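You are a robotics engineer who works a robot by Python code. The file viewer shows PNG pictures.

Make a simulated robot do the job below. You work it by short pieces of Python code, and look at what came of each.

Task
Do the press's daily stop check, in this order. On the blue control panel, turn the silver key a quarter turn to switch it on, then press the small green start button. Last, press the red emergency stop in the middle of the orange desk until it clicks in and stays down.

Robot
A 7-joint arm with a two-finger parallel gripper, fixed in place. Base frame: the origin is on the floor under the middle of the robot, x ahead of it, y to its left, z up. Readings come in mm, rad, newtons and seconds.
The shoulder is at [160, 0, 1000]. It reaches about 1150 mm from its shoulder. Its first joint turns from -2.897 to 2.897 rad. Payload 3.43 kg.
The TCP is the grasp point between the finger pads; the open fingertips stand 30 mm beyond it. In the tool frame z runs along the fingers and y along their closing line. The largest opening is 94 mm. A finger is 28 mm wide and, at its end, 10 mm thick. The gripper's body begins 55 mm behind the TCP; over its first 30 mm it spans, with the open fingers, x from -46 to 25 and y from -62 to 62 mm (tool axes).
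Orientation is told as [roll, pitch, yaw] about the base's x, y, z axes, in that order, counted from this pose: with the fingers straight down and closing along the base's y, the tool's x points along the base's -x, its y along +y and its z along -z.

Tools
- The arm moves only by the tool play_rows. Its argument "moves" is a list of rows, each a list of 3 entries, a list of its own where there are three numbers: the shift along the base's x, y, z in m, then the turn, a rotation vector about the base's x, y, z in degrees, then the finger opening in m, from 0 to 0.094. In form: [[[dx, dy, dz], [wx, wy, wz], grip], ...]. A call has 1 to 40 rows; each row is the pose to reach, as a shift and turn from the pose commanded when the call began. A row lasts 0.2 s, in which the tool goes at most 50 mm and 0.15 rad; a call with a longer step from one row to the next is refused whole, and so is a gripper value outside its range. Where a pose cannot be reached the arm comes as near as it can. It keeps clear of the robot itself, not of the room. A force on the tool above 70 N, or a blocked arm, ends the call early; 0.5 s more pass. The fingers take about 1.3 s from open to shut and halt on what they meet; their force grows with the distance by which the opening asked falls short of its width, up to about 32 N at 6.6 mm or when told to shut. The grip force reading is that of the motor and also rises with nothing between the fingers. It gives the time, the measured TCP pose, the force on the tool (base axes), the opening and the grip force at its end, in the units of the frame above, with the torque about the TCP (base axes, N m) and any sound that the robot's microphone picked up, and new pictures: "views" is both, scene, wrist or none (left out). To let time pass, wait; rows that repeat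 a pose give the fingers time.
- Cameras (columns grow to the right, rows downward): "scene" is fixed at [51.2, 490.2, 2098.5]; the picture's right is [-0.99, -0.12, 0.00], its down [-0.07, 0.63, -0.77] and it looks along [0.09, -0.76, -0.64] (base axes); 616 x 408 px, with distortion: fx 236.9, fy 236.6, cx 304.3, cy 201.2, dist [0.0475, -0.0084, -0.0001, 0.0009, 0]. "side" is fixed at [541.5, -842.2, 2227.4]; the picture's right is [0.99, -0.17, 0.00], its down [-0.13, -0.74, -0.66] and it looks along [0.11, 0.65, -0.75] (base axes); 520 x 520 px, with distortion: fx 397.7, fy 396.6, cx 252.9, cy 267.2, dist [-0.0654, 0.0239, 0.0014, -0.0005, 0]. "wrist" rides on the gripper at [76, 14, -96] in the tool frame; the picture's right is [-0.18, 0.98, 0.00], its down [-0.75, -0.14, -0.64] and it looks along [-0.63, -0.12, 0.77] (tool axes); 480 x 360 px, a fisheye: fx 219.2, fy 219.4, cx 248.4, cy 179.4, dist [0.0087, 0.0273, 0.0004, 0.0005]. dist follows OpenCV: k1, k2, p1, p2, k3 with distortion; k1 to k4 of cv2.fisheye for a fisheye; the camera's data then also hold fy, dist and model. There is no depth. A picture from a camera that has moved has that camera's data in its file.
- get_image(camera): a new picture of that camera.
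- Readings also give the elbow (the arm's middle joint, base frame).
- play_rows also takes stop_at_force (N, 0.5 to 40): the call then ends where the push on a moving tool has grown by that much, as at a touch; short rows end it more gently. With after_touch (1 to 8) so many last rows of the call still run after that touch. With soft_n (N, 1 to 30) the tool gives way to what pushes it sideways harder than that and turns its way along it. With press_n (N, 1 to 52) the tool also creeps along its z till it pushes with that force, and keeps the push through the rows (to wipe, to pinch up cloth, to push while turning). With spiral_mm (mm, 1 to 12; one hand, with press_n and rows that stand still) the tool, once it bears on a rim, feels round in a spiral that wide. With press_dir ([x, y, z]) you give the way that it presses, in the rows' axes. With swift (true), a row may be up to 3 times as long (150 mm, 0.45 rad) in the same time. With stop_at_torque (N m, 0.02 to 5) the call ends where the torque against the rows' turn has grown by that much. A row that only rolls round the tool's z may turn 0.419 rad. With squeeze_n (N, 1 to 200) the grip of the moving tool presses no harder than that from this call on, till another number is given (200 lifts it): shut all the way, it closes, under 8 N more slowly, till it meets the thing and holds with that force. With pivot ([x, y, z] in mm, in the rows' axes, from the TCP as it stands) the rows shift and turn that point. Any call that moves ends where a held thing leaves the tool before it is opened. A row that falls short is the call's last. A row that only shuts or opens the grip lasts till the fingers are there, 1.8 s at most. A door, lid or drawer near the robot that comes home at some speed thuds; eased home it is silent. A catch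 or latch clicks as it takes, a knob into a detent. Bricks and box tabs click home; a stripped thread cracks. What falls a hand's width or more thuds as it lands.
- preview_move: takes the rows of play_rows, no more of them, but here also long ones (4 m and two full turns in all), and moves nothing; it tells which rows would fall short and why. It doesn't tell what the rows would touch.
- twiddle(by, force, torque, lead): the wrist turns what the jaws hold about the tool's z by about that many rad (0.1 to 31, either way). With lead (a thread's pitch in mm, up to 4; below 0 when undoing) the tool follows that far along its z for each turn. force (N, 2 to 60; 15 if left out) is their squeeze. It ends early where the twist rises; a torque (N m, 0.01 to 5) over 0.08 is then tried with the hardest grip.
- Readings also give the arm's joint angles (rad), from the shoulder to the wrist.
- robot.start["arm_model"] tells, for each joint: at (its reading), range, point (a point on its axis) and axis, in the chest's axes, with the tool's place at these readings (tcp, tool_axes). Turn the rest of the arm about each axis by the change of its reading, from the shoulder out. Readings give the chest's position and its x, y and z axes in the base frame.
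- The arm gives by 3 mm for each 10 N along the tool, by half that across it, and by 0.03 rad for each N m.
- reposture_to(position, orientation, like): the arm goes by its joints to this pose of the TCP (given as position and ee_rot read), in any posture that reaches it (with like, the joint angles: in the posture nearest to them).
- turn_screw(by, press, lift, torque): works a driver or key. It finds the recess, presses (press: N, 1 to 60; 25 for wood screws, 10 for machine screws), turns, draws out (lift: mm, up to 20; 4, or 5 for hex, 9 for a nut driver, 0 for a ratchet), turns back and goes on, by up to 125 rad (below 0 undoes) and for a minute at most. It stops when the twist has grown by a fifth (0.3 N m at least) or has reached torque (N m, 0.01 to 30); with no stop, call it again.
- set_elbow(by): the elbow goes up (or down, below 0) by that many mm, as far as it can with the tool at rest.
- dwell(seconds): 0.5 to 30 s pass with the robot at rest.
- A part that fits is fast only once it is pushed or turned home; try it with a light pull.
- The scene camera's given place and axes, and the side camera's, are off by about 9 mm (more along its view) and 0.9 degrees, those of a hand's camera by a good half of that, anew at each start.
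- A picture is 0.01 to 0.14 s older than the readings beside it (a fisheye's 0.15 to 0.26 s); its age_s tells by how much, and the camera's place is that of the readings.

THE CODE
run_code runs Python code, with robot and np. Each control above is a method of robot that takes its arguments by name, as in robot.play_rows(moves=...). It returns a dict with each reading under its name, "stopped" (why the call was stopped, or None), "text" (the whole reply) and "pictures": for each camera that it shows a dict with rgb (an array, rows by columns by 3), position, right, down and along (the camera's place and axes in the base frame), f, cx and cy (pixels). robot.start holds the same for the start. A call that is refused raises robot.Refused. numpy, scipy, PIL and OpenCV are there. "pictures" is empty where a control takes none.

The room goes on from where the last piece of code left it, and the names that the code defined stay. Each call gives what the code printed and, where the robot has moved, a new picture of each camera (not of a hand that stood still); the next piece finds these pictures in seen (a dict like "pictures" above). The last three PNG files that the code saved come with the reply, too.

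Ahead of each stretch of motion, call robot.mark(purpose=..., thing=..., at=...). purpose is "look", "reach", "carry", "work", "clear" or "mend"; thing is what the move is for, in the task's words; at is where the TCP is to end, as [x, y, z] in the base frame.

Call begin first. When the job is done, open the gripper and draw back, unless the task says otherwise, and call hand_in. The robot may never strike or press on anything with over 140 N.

Request:
begin()

```text
The code runs in /workdir/runs/start0.
time_s: 0.0
position: [783.5, 96.9, 1285.3]
ee_rot: [0.0, -0.001, 0.0]
contact_force: [-0.5, -0.3, -0.2]
ft_torque: [0.03, 0.01, 0.0]
grip_width: 93.7
gripper_force: 0.1
joint angles: [-0.157, 0.3, -0.002, 1.304, 0.0, 1.539, 0.155]
elbow: [347.6, 30.0, 1462.1]
chest position: [160.5, 0.1, 997.9]
chest axes: [[1.0, 0.0, -0.0006], [0.0, 1.0, 0.0], [0.0006, 0.0, 1.0]]
at 0 s; pictures: scene, wrist, side
```

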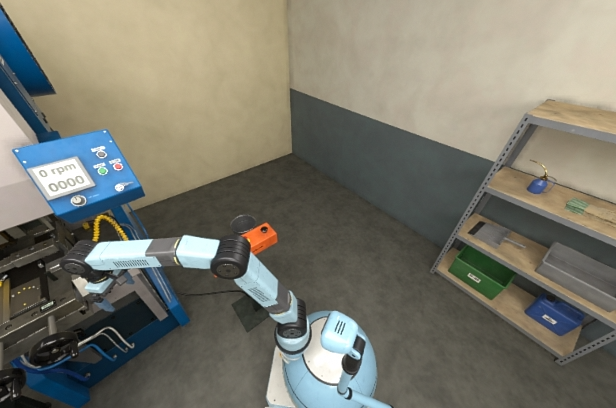

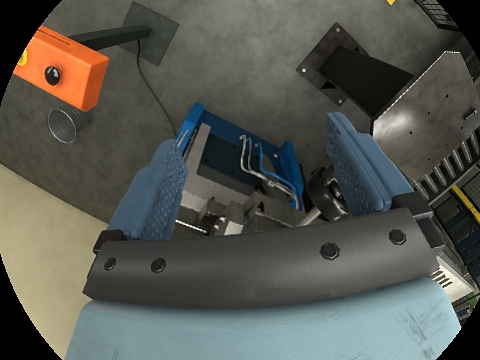

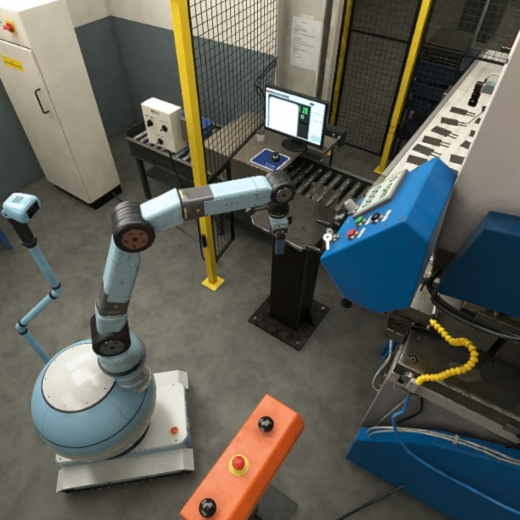

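```python
from PIL import Image
import cv2, json
print(robot.start.keys())
P=robot.start['pictures']
for k,v in P.items():
    print(k,{a:b for a,b in v.items() if a!='rgb'})
print(robot.start['arm_model'])
def crop(img,box,s,name):
    im=Image.fromarray(img).crop(box); im=im.resize((im.width*s,im.height*s),Image.BICUBIC); im.save(name)
crop(P['scene']['rgb'],(0,115,160,235),7,'a.png')
crop(P['side']['rgb'],(305,150,465,320),6,'b.png')
crop(P['side']['rgb'],(170,385,320,520),6,'c.png')
```

```text
dict_keys(['stopped', 'text', 'time_s', 'position', 'ee_rot', 'contact_force', 'ft_torque', 'grip_width', 'gripper_force', 'joint angles', 'elbow', 'chest position', 'chest axes', 'pictures', 'arm_model'])
scene {'position': array([  51.2,  490.2, 2098.5]), 'right': array([-0.9933, -0.1159,  0.    ]), 'down': array([-0.0739,  0.6336, -0.7701]), 'along': array([ 0.0892, -0.7649, -0.6379]), 'f': 236.9, 'cx': 304.3, 'cy': 201.2, 'fy': 236.6, 'dist': array([ 0.0475, -0.0084, -0.0001,  0.0009,  0.    ]), 'model': 'radial', 'age_s': 0.109}
wrist {'position': array([ 707.2,  112.1, 1382.2]), 'right': array([ 0.1841,  0.9829, -0.0021]), 'down': array([ 0.7547, -0.14  ,  0.6409]), 'along': array([ 0.6297, -0.1196, -0.7675]), 'f': 219.2, 'cx': 248.4, 'cy': 179.4, 'fy': 219.4, 'dist': array([0.0087, 0.0273, 0.0004, 0.0005]), 'model': 'fisheye', 'age_s': 0.204}
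side {'position': array([ 541.5, -842.2, 2227.4]), 'right': array([ 0.9852, -0.1712,  0.    ]), 'down': array([-0.1284, -0.7387, -0.6617]), 'along': array([ 0.1133,  0.6519, -0.7498]), 'f': 397.7, 'cx': 252.9, 'cy': 267.2, 'fy': 396.6, 'dist': array([-0.0654,  0.0239,  0.0014, -0.0005,  0.    ]), 'model': 'radial', 'age_s': 0.09}
{'at': [-0.15638, 0.29932, -0.0014, 1.30324, 0.00035, 1.53903, 0.15499], 'range': [[-2.86234, 2.86234], [-1.46608, 2.05949], [-2.56563, 2.56563], [0.03491, 2.56563], [-2.86234, 2.86234], [-2.00713, 2.00713], [-3.00197, 3.00197]], 'point': [[-0.5, 0.0, -158.4], [-0.6, 0.0, 1.6], [42.8, 6.8, 144.4], [184.7, 29.2, 465.1], [325.6, 51.2, 503.5], [622.3, 97.6, 494.2], [622.3, 97.6, 424.2]], 'axis': [[0.0006, 0.0, -1.0], [-0.1557, 0.9878, -0.0001], [0.2907, 0.0459, 0.9557], [-0.1544, 0.988, -0.0005], [0.9875, 0.1543, -0.0311], [-0.1544, 0.988, -0.0001], [0.0007, 0.0, -1.0]], 'slides': [False, False, False, False, False, False, False], 'tcp': [622.4, 97.6, 289.2], 'tool_axes': [[-1.0, 0.0, -0.0007], [0.0, 1.0, 0.0], [0.0007, 0.0, -1.0]]}
at 0 s; pictures: a.png, b.png, c.png
```

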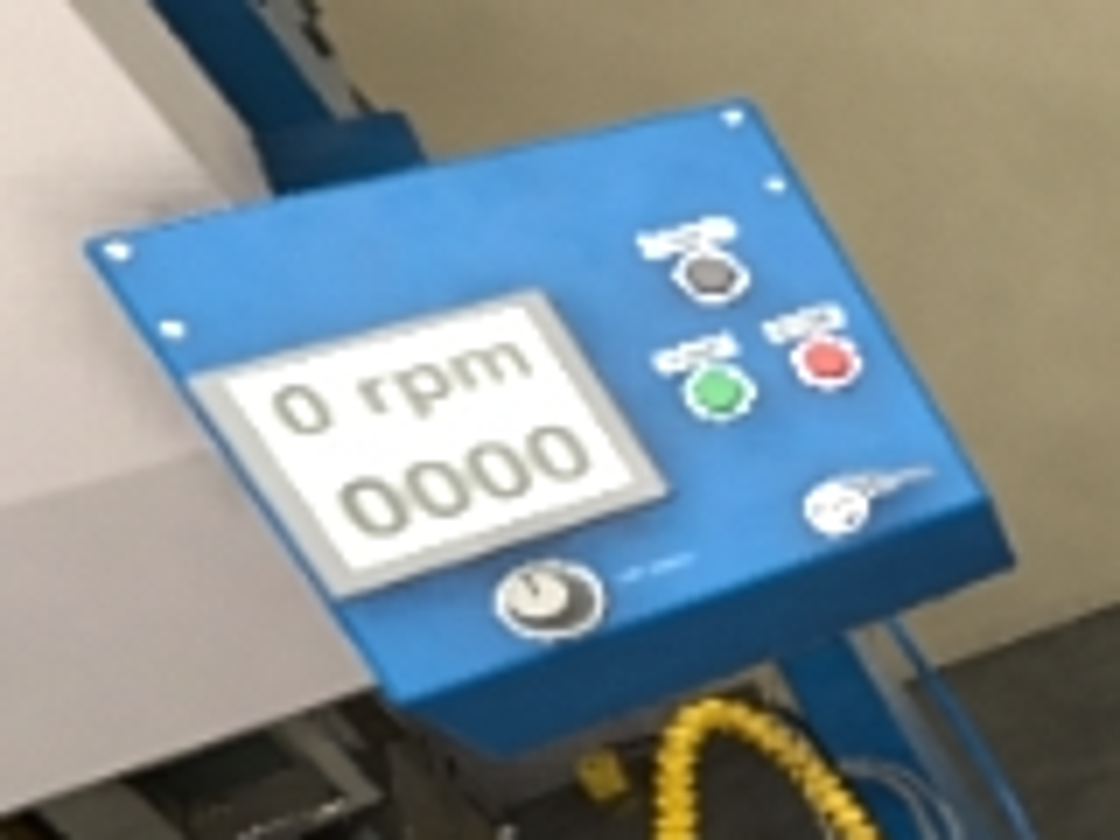

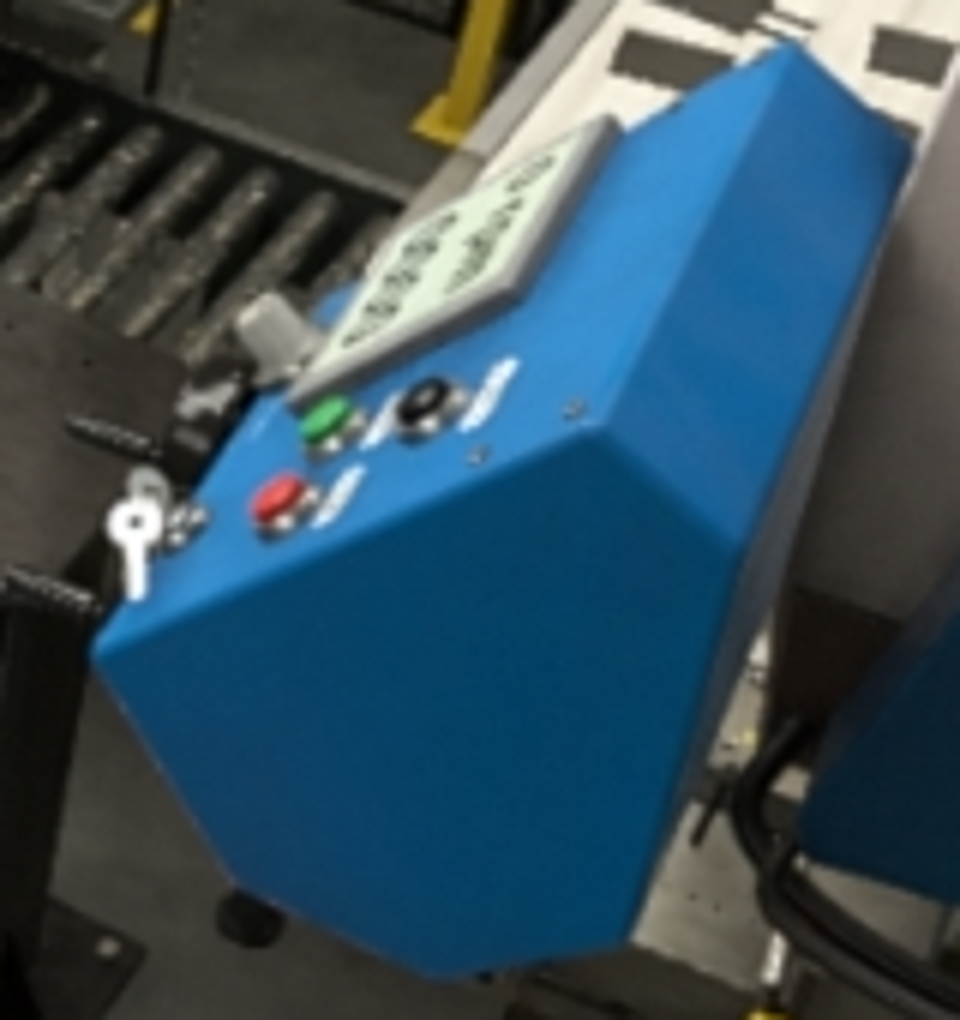

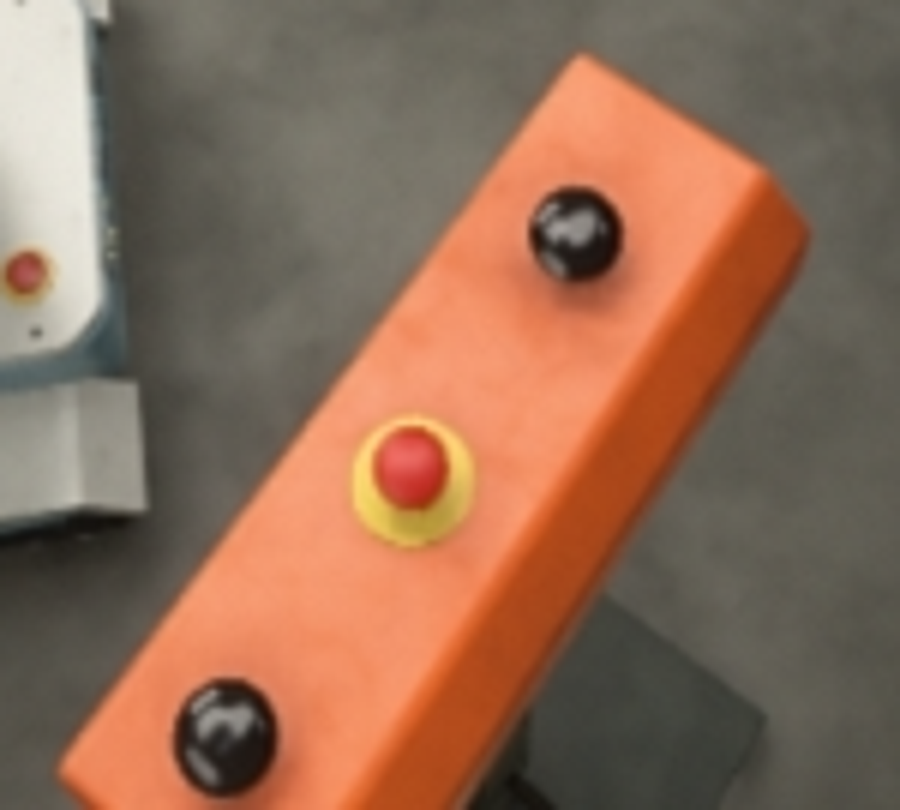

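```python
from scipy.spatial.transform import Rotation as Ro
from scipy.optimize import least_squares
def K(c): return np.array([[c['f'],0,c['cx']],[0,c['fy'],c['cy']],[0,0,1.]])
def RC(c): return np.array([c['right'],c['down'],c['along']],float)
def ray(c,uv):
    p=np.array([[uv]],float)
    if c['model']=='fisheye': n=cv2.fisheye.undistortPoints(p,K(c),np.array(c['dist'],float))[0,0]
    else: n=cv2.undistortPoints(p,K(c),np.array(c['dist'],float))[0,0]
    d=RC(c).T@np.array([n[0],n[1],1]); return np.array(c['position'],float),d/np.linalg.norm(d)
def proj(c,X):
    X=np.atleast_2d(np.array(X,float)); Y=(X-c['position'])@RC(c).T
    if c['model']=='fisheye': return cv2.fisheye.projectPoints(Y[None],np.zeros(3),np.zeros(3),K(c),np.array(c['dist'],float))[0][0]
    return cv2.projectPoints(Y,np.zeros(3),np.zeros(3),K(c),np.array(c['dist'],float))[0][:,0]
def tri(*obs):
    A=np.zeros((3,3));b=np.zeros(3);rs=[]
    for c,uv in obs:
        o,d=ray(c,uv);M=np.eye(3)-np.outer(d,d);A+=M;b+=M@o;rs.append((o,M))
    X=np.linalg.solve(A,b); return X,[round(float(np.linalg.norm(M@(X-o))),1) for o,M in rs]
def un(box,s,p): return (box[0]+(p[0]+.5)/s-.5, box[1]+(p[1]+.5)/s-.5)
A=lambda p:un((0,115),7,p); B=lambda p:un((305,150),6,p); C=lambda p:un((170,385),6,p)
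pairs={'green':((718,390),(325,418)),'red':((826,358),(278,496)),'black':((710,273),(424,400)),'lock':((838,508),(180,525)),
'TR':((748,97),(603,432)),'BR':((985,495),(95,655)),'TL':((84,242),(790,42)),'s1':((733,117),(574,409)),'s2':((775,184),(478,456)),'knob':((538,595),(255,315)),'dispTR':((541,288),(512,290)),'dispBR':((668,490),(290,395)),'dispTL':((188,378),(610,115))}
T={}
for k,(a,b) in pairs.items():
    T[k],e=tri((P['scene'],A(a)),(P['side'],B(b))); print(k,T[k].round(1),e)
crop(P['scene']['rgb'],(100,170,145,205),22,'a.png')
crop(P['side']['rgb'],(315,218,355,258),24,'b.png')
crop(P['wrist']['rgb'],(0,10,130,130),8,'c.png')
```

```text
green [ 903.4 -197.8 1604.2] [3.6, 3.6]
red [ 871.2 -235.8 1603.6] [3.0, 3.0]
black [ 916.5 -241.8 1650. ] [3.4, 3.4]
lock [ 859.1 -183.2 1539.5] [3.2, 3.2]
TR [ 929.  -329.8 1711.3] [2.9, 2.9]
BR [ 813.  -228.8 1519.1] [1.7, 1.7]
TL [1097.6 -131.5 1712.4] [4.4, 4.4]
s1 [ 927.3 -313.4 1706.9] [3.0, 3.0]
s2 [ 908.3 -298.  1675.4] [2.5, 2.5]
knob [ 925.5  -77.2 1556.5] [2.7, 2.7]
dispTR [ 966.5 -198.8 1660.6] [3.5, 3.5]
dispBR [ 911.7 -149.5 1572.1] [4.7, 4.7]
dispTL [1051.9  -99.  1661.2] [4.3, 4.3]
at 0 s; pictures: a.png, b.png, c.png
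```

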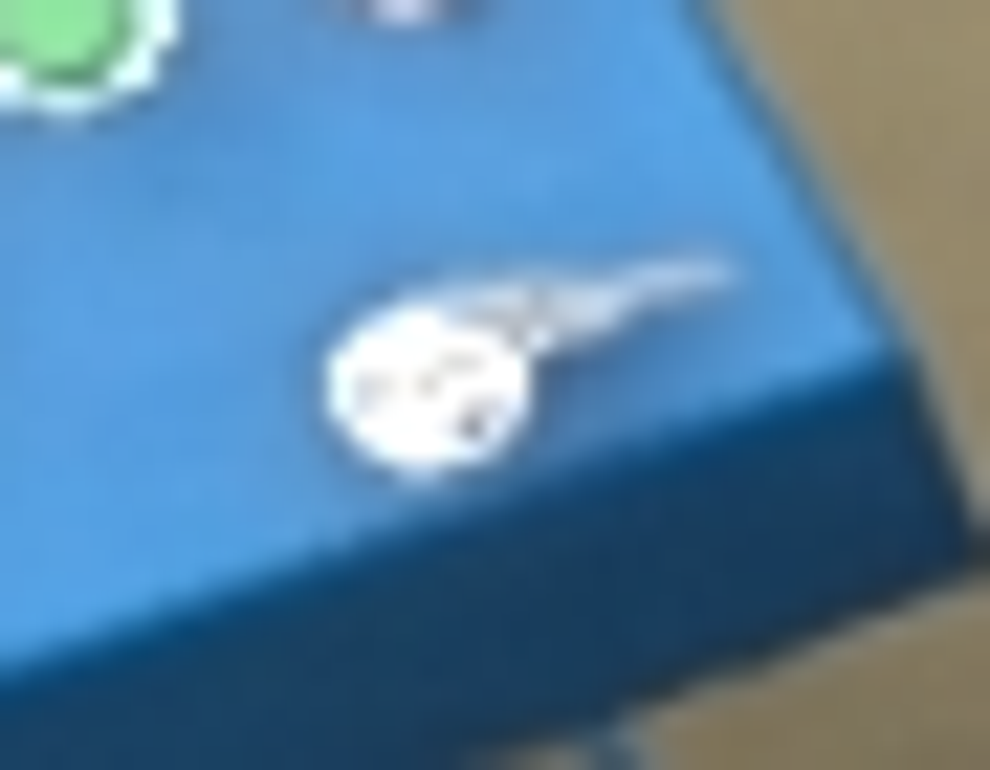

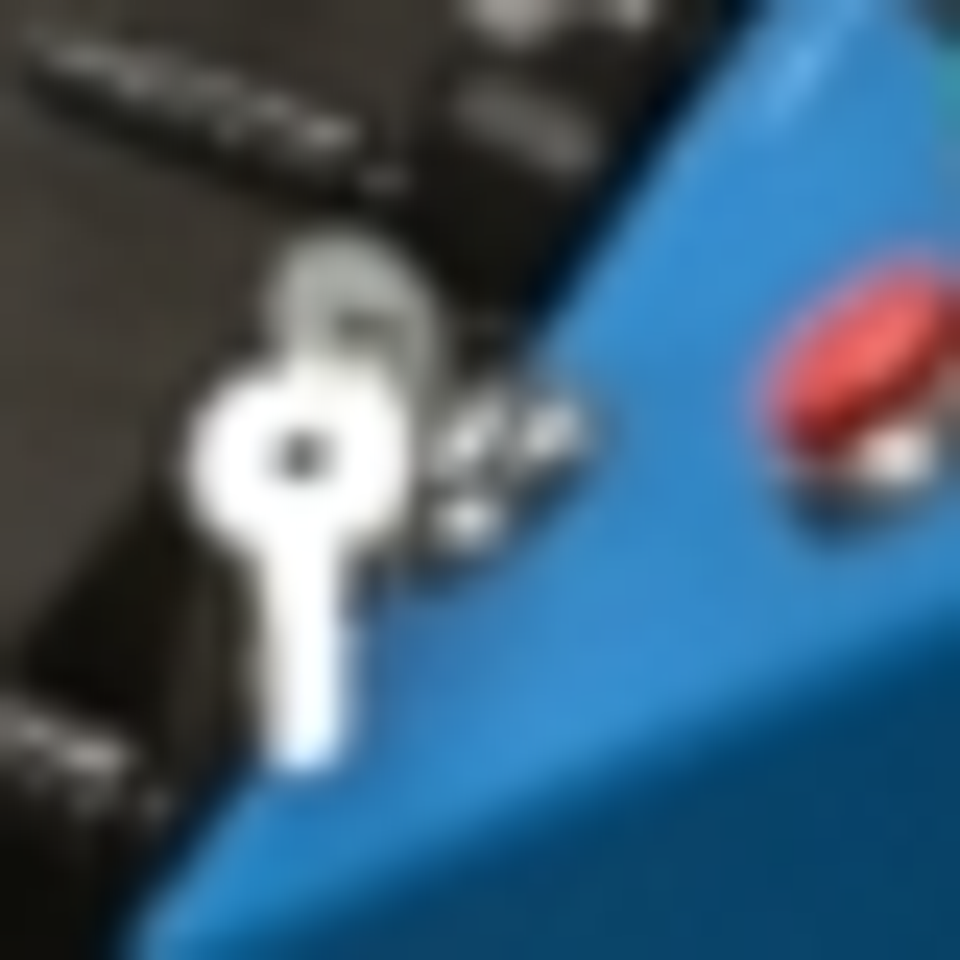

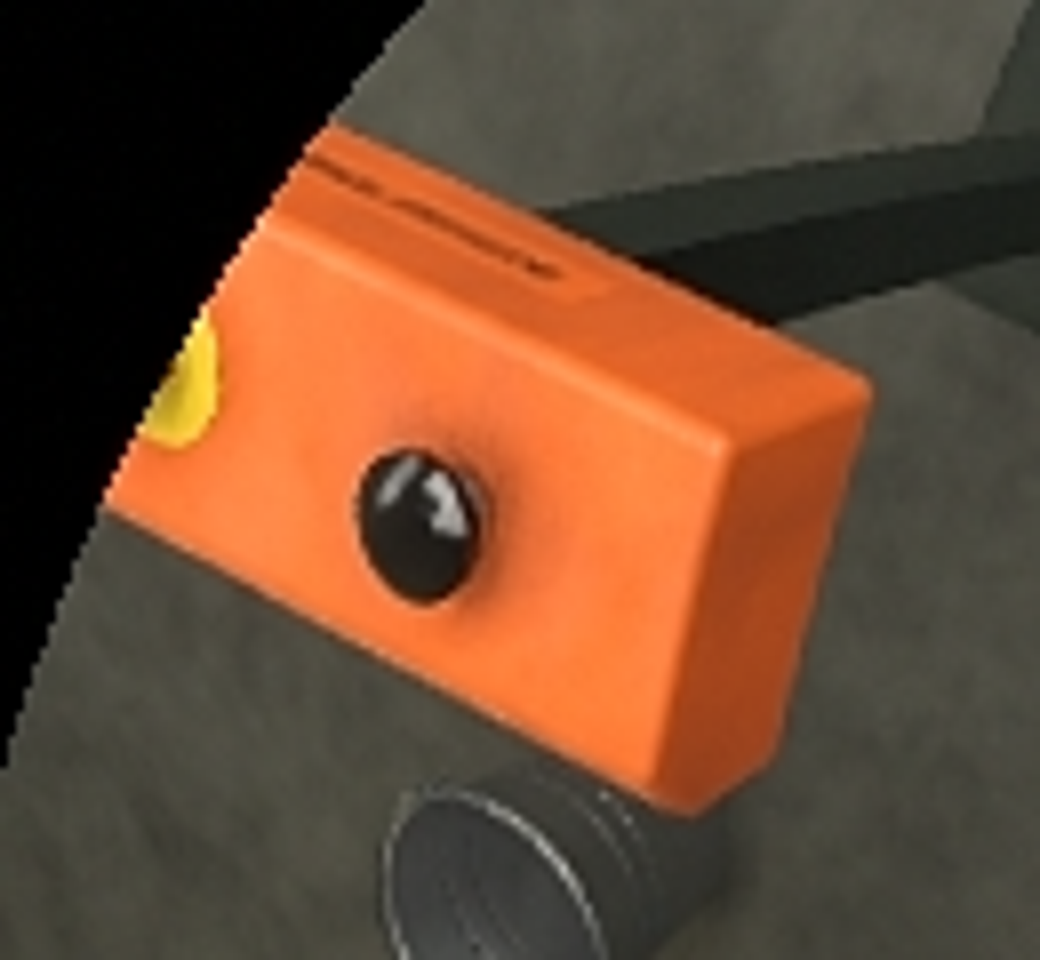

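```python
nrm=lambda v:np.array(v,float)/np.linalg.norm(v)
u=T['TR']-T['TL'];u[2]=0;u=nrm(u); v=T['TR']-T['BR']; v=nrm(v-u*(u@v)); n=np.cross(u,v)
print(u,v,n)
for k in T: print(k,(np.array([u,v,n])@(T[k]-T['BR'])).round(1))
R0=np.diag([-1.,1,-1])
def Rof(r): return Ro.from_euler('xyz',r['ee_rot']).as_matrix()@R0
cmd={'p':np.array(robot.start['position'],float),'R':Rof(robot.start),'g':0.094}
def mkrows(poses):
    return [[list(map(float,(p-cmd['p'])/1000)),list(map(float,np.degrees(Ro.from_matrix(R@cmd['R'].T).as_rotvec()))),float(g)] for p,R,g in poses]
def line(p1,R1=None,g1=None,step=35,astep=0.11,via=None,nmin=2):
    p0,Ra,g0=cmd['p'],cmd['R'],cmd['g']
    R1=Ra if R1 is None else R1; g1=g0 if g1 is None else g1
    w=Ro.from_matrix(R1@Ra.T).as_rotvec()
    pts=[p0]+[np.array(x,float) for x in (via or [])]+[np.array(p1,float)]
    def bez(s):
        q=list(pts)
        while len(q)>1: q=[a+(b-a)*s for a,b in zip(q,q[1:])]
        return q[0]
    for N in range(nmin,41):
        t=np.arange(0,N+1)/N; s=0.35*t+0.65*(3*t**2-2*t**3)
        ps=np.array([bez(x) for x in s])
        if np.linalg.norm(np.diff(ps,axis=0),axis=1).max()<=step and np.diff(s).max()*np.linalg.norm(w)<=astep: break
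    return [(ps[i],Ro.from_rotvec(w*s[i]).as_matrix()@Ra,g0+(g1-g0)*s[i]) for i in range(1,N+1)]
def play(poses,**kw):
    r=robot.play_rows(moves=mkrows(poses),**kw)
    cmd['g']=poses[-1][2]
    if r['stopped']: cmd['p']=np.array(r['position'],float); cmd['R']=Rof(r)
    else: cmd['p'],cmd['R']=np.array(poses[-1][0]),poses[-1][1]
    print(r['text']); return r
Rk=np.array([-v,np.cross(-n,-v),-n]).T
print(Rk, np.linalg.det(Rk))
pre=T['lock']+n*115
ps=line(pre,Rk,0.05,via=[pre+n*60+np.array([0,0,-60])])
print(len(ps))
ext=[(T['lock']+n*40,Rk,.05),(T['lock']+n*40,Ro.from_rotvec(-n*np.pi/2).as_matrix()@Rk,.05)]
print(robot.preview_move(moves=mkrows(ps+ext))['text'])
A2=lambda p:un((100,170),22,p); B2=lambda p:un((315,218),24,p)
for k,(a,b) in {'sparetip':((735,268),(305,770)),'sparehole':((520,315),(300,455)),'bow':((385,385),(355,320))}.items():
    X,e=tri((P['scene'],A2(a)),(P['side'],B2(b))); print(k,X.round(1),e,(np.array([u,v,n])@(X-T['lock'])).round(1))
```

```text
[-0.64755142 -0.76202176  0.        ] [ 0.47615559 -0.40462785  0.78073821] [-0.59493951  0.50556813  0.62485826]
green [-82.2  97.   15. ]
red [-32.4  96.5  14.6]
black [-57.1 156.7  13.7]
lock [-64.6  19.5   8.3]
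TR [  1.9 246.2  -0. ]
BR [0. 0. 0.]
TL [-258.5  247.     0.7]
s1 [ -9.6 235.3   6.5]
s2 [ -9.  195.4   5.9]
knob [-188.4   21.4   33.1]
dispTR [-122.3  171.4   12.2]
dispBR [-124.4   56.3   14.5]
dispTL [-253.7  172.2   12.2]
[[-0.47615559  0.64755142  0.59493951]
 [ 0.40462785  0.76202176 -0.50556813]
 [-0.78073821  0.         -0.62485826]] 1.0
19
every row is in reach
sparetip [ 829.  -221.7 1540.7] [2.0, 2.0] [48.8  2.1 -0.8]
sparehole [ 837.7 -188.4 1552.4] [1.0, 1.0] [17.8  2.  18.2]
bow [ 849.4 -168.9 1550.6] [1.6, 1.6] [-4.6 -1.8 19.9]
at 0 s; pictures: scene, wrist, side
```

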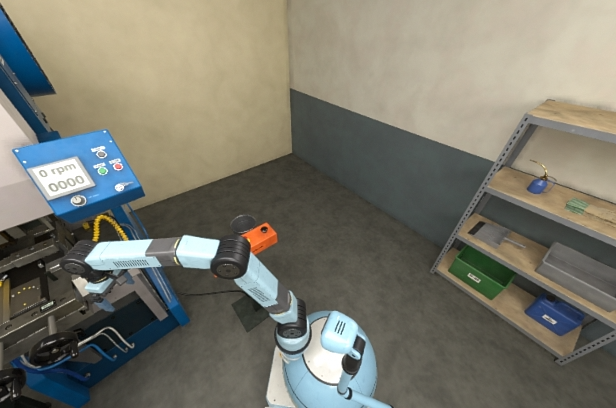

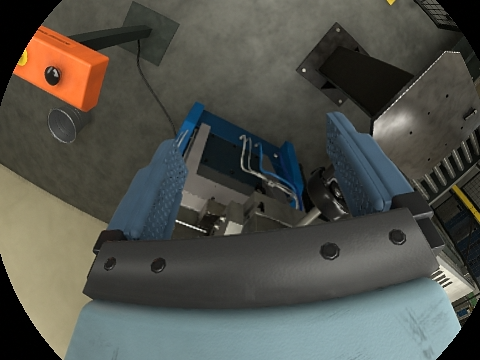

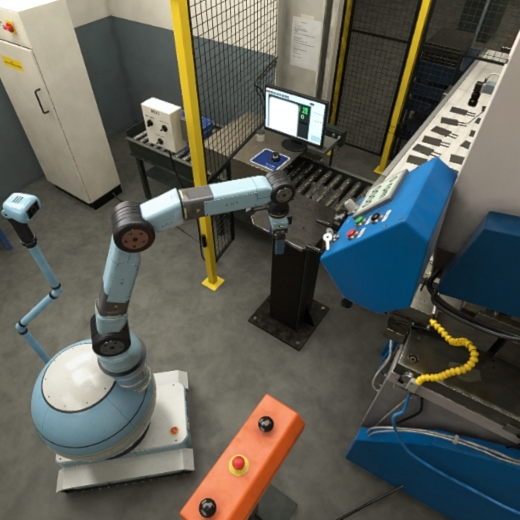

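```python
pre=T['lock']+n*110
ps=line(pre,Rk,0.05,via=[pre+n*60+np.array([0,0,-60])])
robot.mark(purpose='reach',thing='silver key',at=pre.round().tolist())
r=play(ps)
```

```text
time_s: 5.0
position: [792.7, -126.0, 1611.5]
ee_rot: [-0.007, -0.893, -0.698]
contact_force: [-0.1, 0.3, 0.3]
ft_torque: [0.04, -0.01, 0.0]
grip_width: 50.9
gripper_force: 0.1
joint angles: [-0.103, 0.236, -0.234, 0.792, -0.415, 1.353, 0.525]
elbow: [317.4, 9.7, 1475.0]
joints allow a turn about the tool's z of: [2.443, -3.491]
chest position: [160.5, 0.1, 997.9]
chest axes: [[1.0, 0.0, -0.0006], [0.0, 1.0, 0.0], [0.0006, 0.0, 1.0]]
at 5 s; pictures: scene, wrist, side
```

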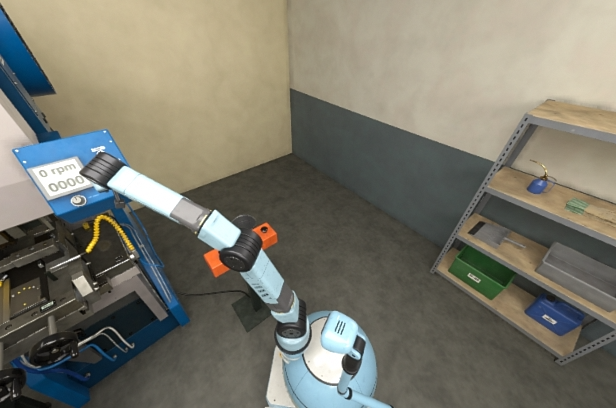

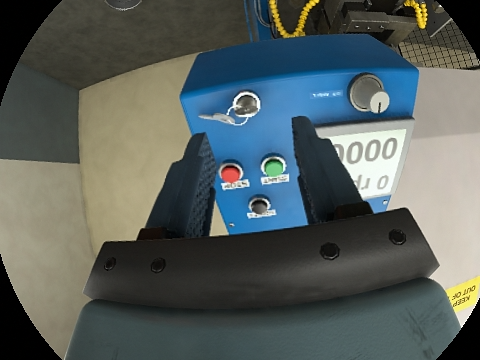

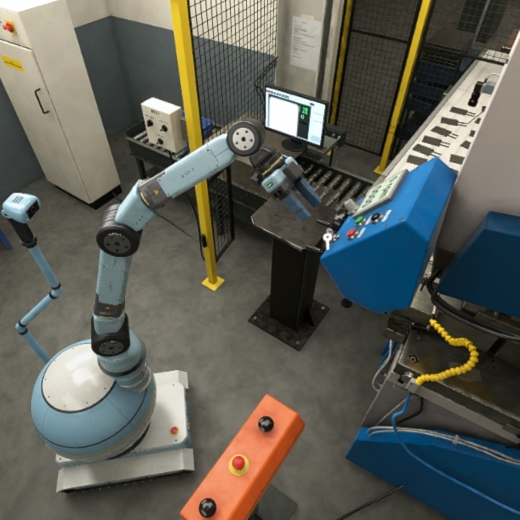

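```python
def avg(cam,N=6):
    cs=[robot.get_image(camera=cam)['pictures'][cam] for i in range(N)]
    c=dict(cs[-1]); c['rgb']=np.mean([x['rgb'] for x in cs],axis=0).round().astype(np.uint8); return c
W1=avg('wrist'); S1=avg('scene'); D1=avg('side')
print({a:b for a,b in W1.items() if a!='rgb'})
crop(W1['rgb'],(190,80,280,140),12,'a.png')
crop(W1['rgb'],(170,25,430,245),4,'b.png')
crop(S1['rgb'],(195,210,290,285),10,'c.png')
for k in T: print(k,proj(W1,T[k]).round(1))
```

```text
{'position': array([ 707.6,  -35.6, 1611.2]), 'right': array([0.7242, 0.6751, 0.1404]), 'down': array([-0.1104, -0.0875,  0.99  ]), 'along': array([ 0.6806, -0.7326,  0.0112]), 'f': 219.2, 'cx': 248.4, 'cy': 179.4, 'fy': 219.4, 'dist': array([0.0087, 0.0273, 0.0004, 0.0005]), 'model': 'fisheye', 'age_s': 0.214}
green [[275.5 167. ]]
red [[233.4 172.5]]
black [[261.4 204.2]]
lock [[248.4 104.4]]
TR [[234.3 237.9]]
BR [[184.2  97.1]]
TL [[380.4 216.7]]
s1 [[239.4 236.8]]
s2 [[233.5 221.7]]
knob [[376.2 101.3]]
dispTR [[308.9 204.3]]
dispBR [[310.4 130.8]]
dispTL [[391.9 190.8]]
at 5 s; pictures: a.png, b.png, c.png
```

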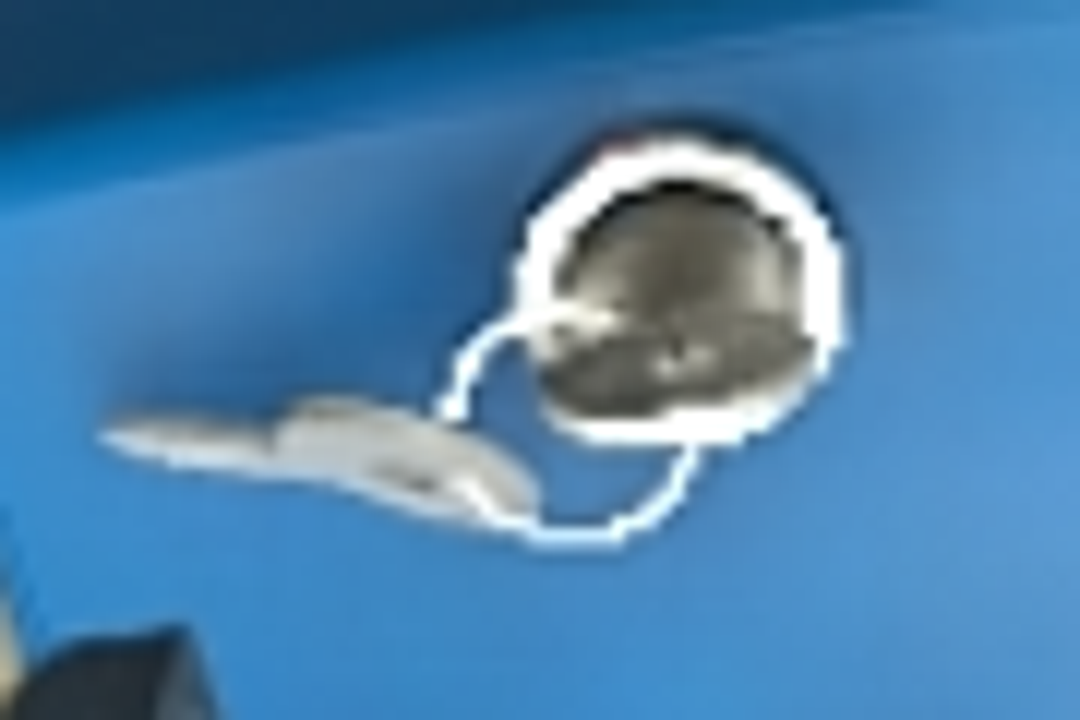

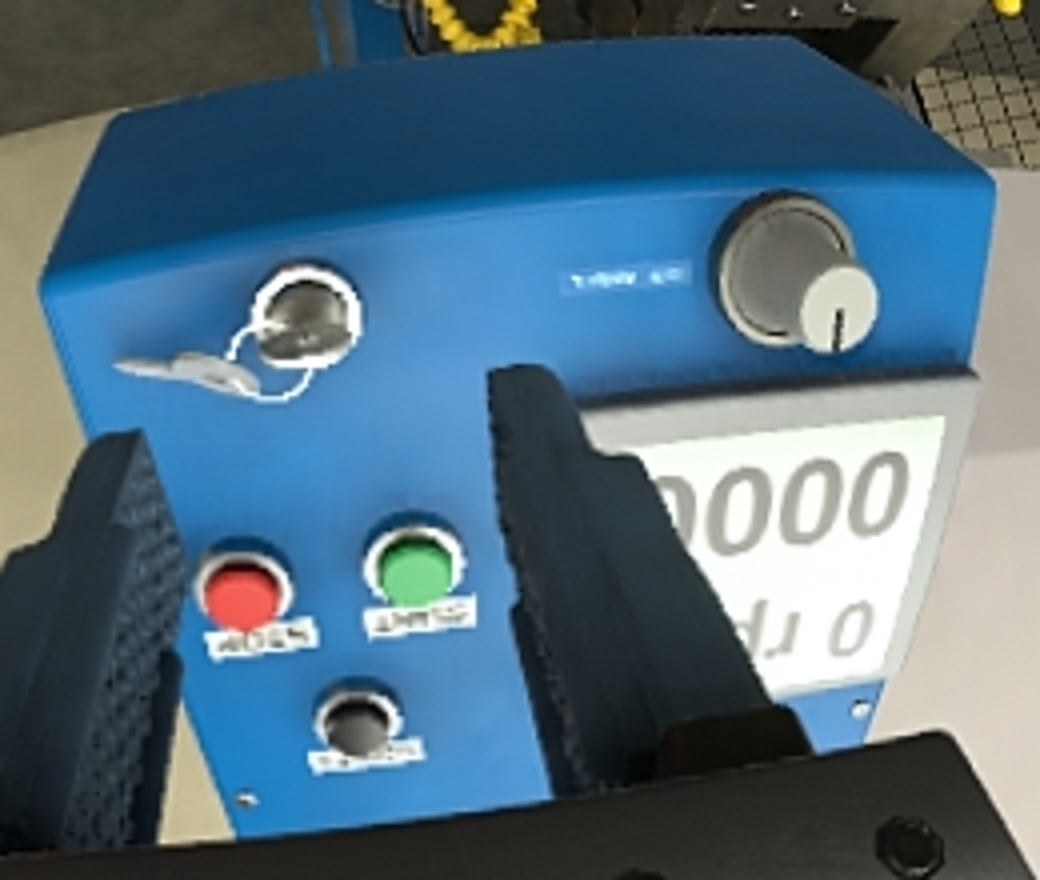

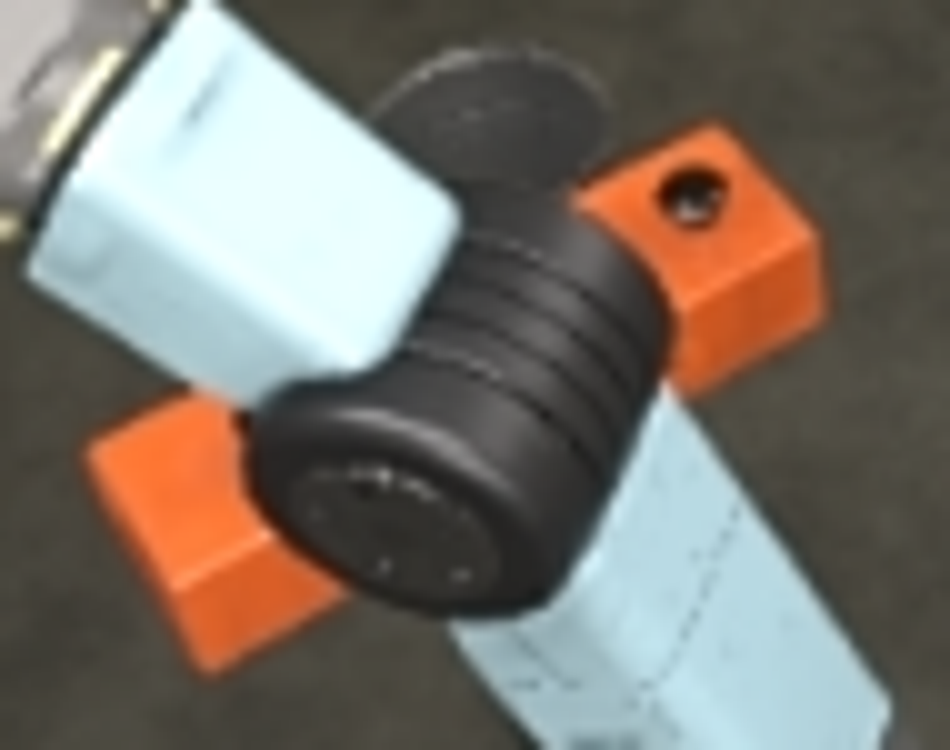

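```python
Rg=Ro.from_rotvec(n*np.pi/2).as_matrix()@Rk
p2=T['lock']+n*78
robot.mark(purpose='reach',thing='silver key',at=p2.round().tolist())
r=play(line(p2,Rg,0.04,astep=0.145))
W2=avg('wrist'); S2=avg('scene'); D2=avg('side'); r2=r
print({a:b for a,b in W2.items() if a!='rgb'})
for k in T: print(k,proj(W2,T[k]).round(1))
crop(W2['rgb'],(205,70,295,160),11,'a.png')
crop(W2['rgb'],(100,20,460,260),3,'b.png')
crop(D2['rgb'],(270,175,370,275),10,'c.png')
```

```text
time_s: 8.5
position: [812.2, -143.0, 1589.5]
ee_rot: [-0.896, 0.004, 0.869]
contact_force: [0.5, 0.1, -0.8]
ft_torque: [-0.02, 0.0, 0.02]
grip_width: 41.8
gripper_force: 0.1
joint angles: [0.021, 0.241, -0.084, 0.843, -0.463, 1.293, -1.018]
elbow: [320.9, -6.0, 1472.0]
joints allow a turn about the tool's z of: [4.189, -1.92]
chest position: [160.5, 0.1, 997.9]
chest axes: [[1.0, 0.0, -0.0006], [0.0, 1.0, 0.0], [0.0006, 0.0, 1.0]]
{'position': array([ 697.9, -147.2, 1638.8]), 'right': array([-0.3495,  0.5353, -0.7689]), 'down': array([0.1714, 0.8434, 0.5092]), 'along': array([ 0.9211,  0.0462, -0.3866]), 'f': 219.2, 'cx': 248.4, 'cy': 179.4, 'fy': 219.4, 'dist': array([0.0087, 0.0273, 0.0004, 0.0005]), 'model': 'fisheye', 'age_s': 0.202}
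green [[172.7 153.1]]
red [[153.6 105.6]]
black [[114.  143.1]]
lock [[249.2 117.8]]
TR [[ 44.5 111.9]]
BR [[258.8  38.4]]
TL [[140.6 247.9]]
s1 [[ 50.7 120.3]]
s2 [[ 71.8 109.2]]
knob [[267.  228.8]]
dispTR [[132.1 190.9]]
dispBR [[224.2 180.2]]
dispTL [[175.1 251.3]]
at 9 s; pictures: scene, wrist, side, a.png, b.png, c.png
```

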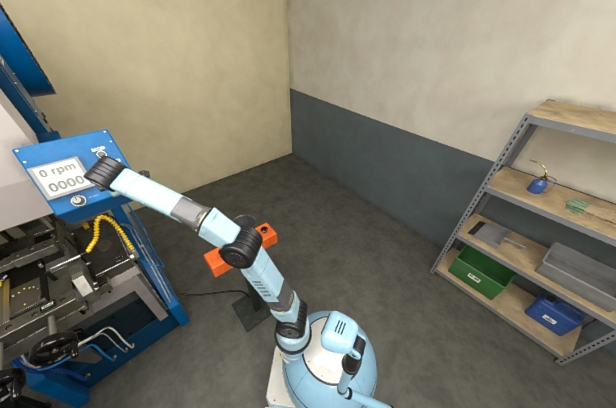

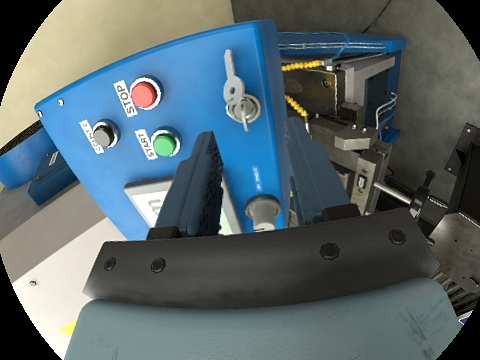

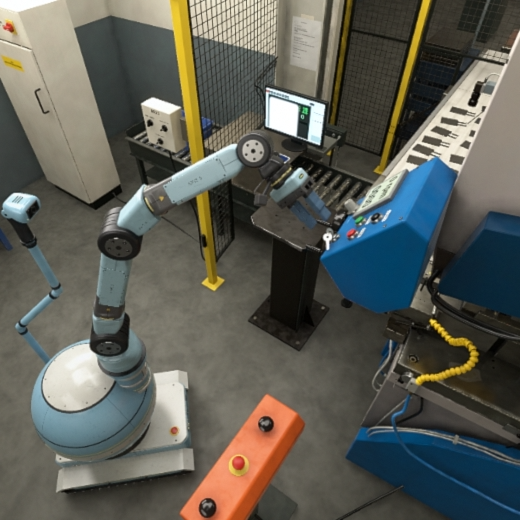

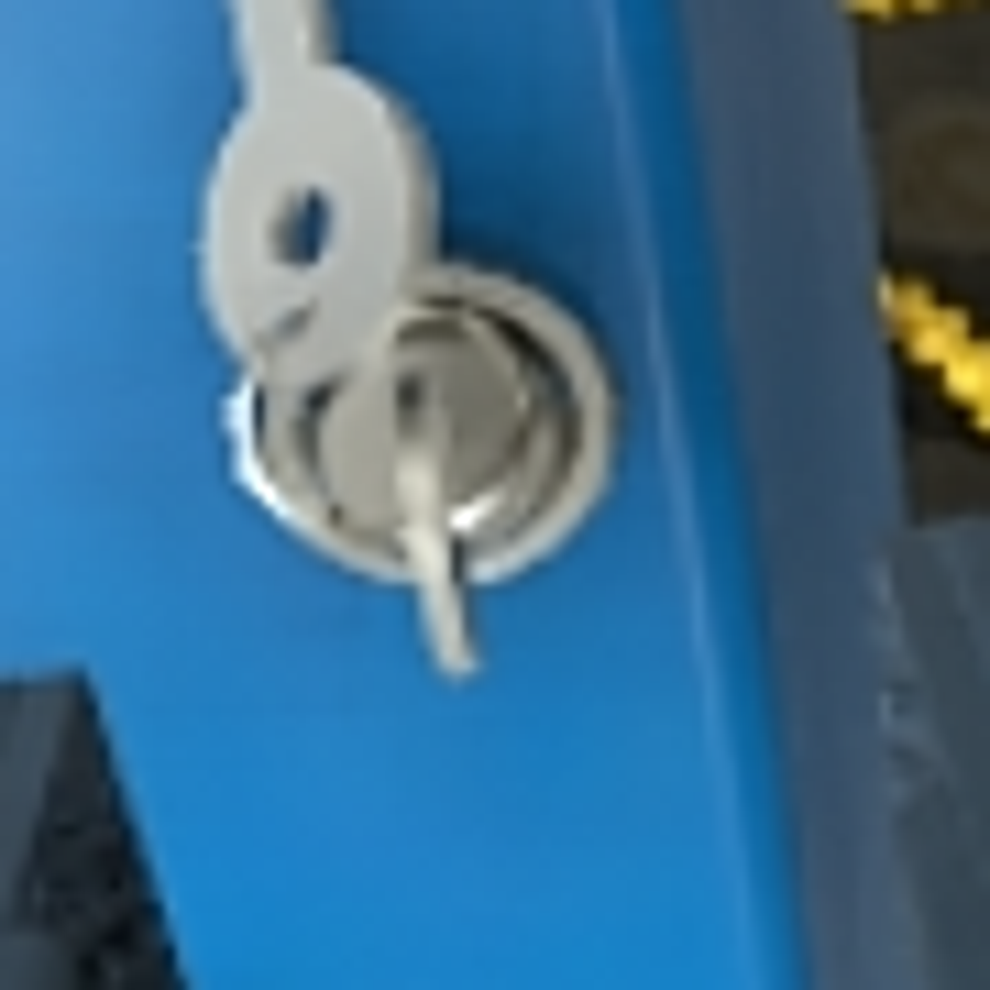

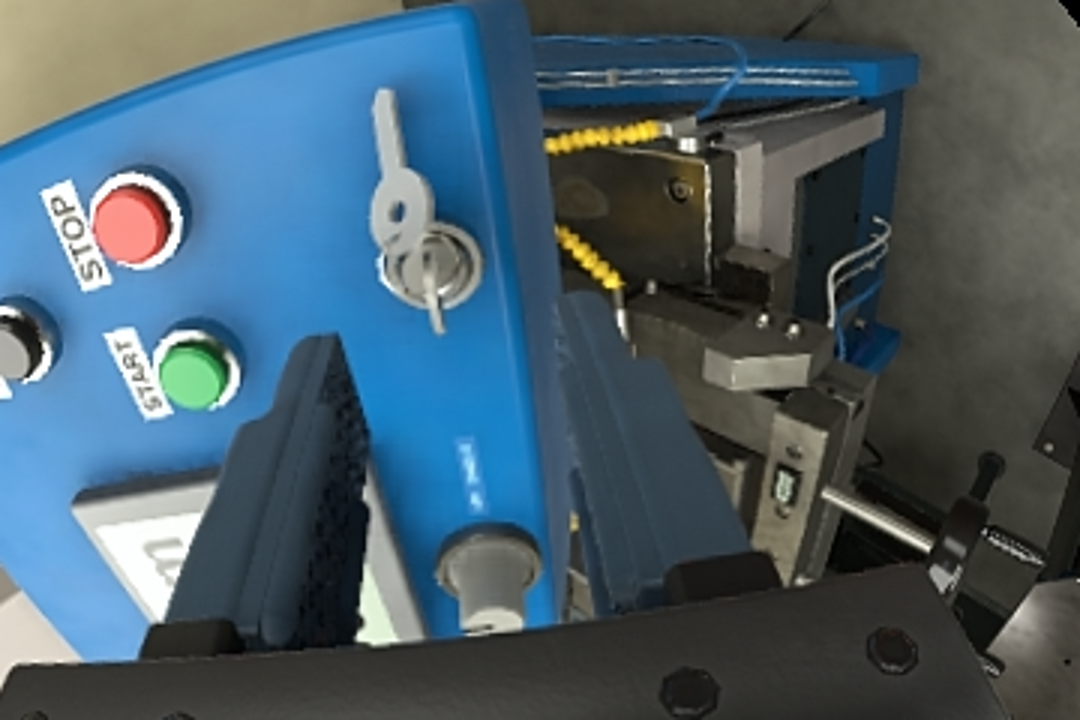

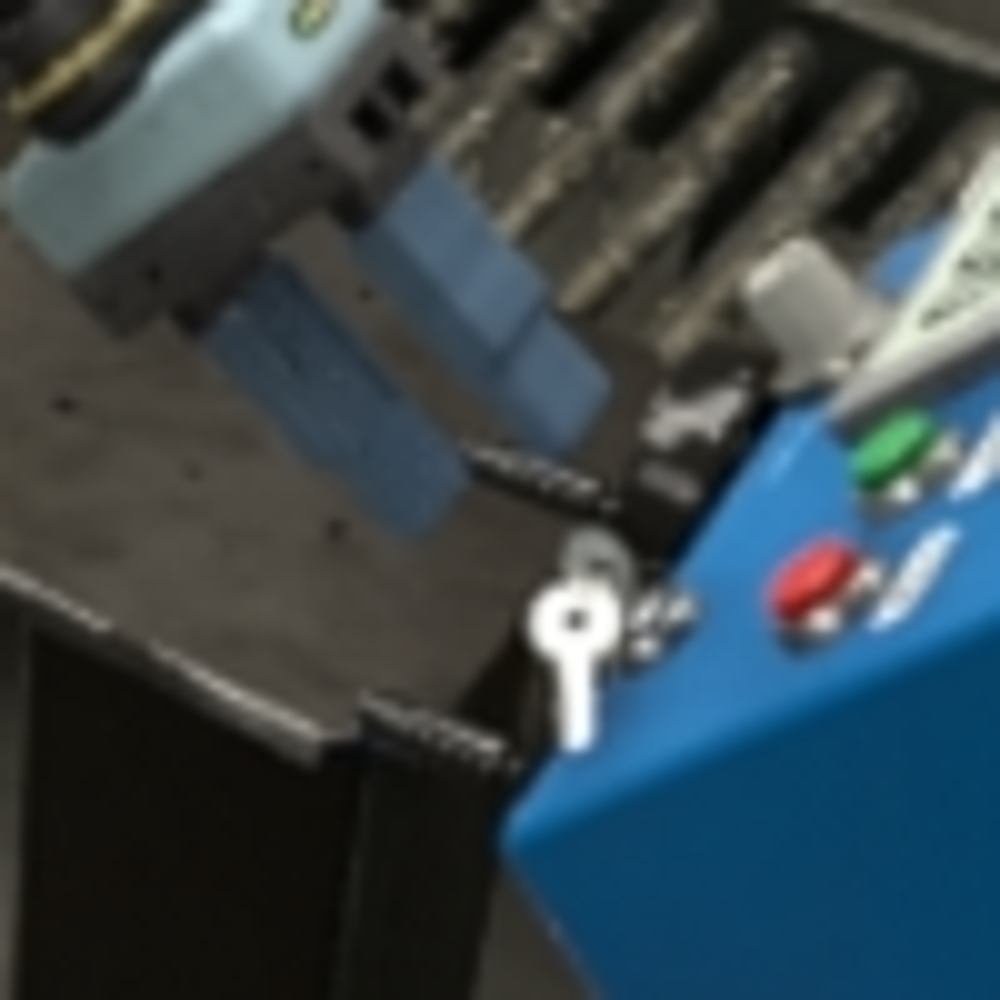

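```python
def cen(c,uv,kind,rad=16):
    im=c['rgb'].astype(float); x0,y0=int(uv[0]),int(uv[1])
    sub=im[y0-rad:y0+rad+1,x0-rad:x0+rad+1]
    sub=cv2.resize(sub,None,fx=8,fy=8,interpolation=cv2.INTER_CUBIC)
    R_,G_,B_=sub[...,0],sub[...,1],sub[...,2]
    s=(G_-np.maximum(R_,B_)) if kind=='g' else (R_-np.maximum(G_,B_))
    ch=G_ if kind=='g' else R_
    m=s>0.5*s.max(); m&=ch>0.8*np.median(ch[m])
    ys,xs=np.nonzero(m); return np.array([x0-rad+(xs.mean()+.5)/8-.5,y0-rad+(ys.mean()+.5)/8-.5])
for nm,c,g,rd in [('scene',P['scene'],(102,170),(118,166)),('side',D1,(359,219),(351,232)),('W1',W1,(274,168),(230,174)),('W2',W2,(164,145),(143,95))]:
    print(nm,cen(c,g,'g').round(2),cen(c,rd,'r').round(2))
crop(W2['rgb'],(25,70,190,170),6,'a.png')
crop(W2['rgb'],(180,100,320,240),7,'b.png')
crop(W1['rgb'],(180,100,320,240),7,'c.png')
```

```text
scene [102.04 170.35] [117.59 165.92]
side [358.68 218.78] [350.55 232.08]
W1 [273.74 169.47] [230.17 175.42]
W2 [162.79 146.09] [141.62  95.61]
at 9 s; pictures: a.png, b.png, c.png
```

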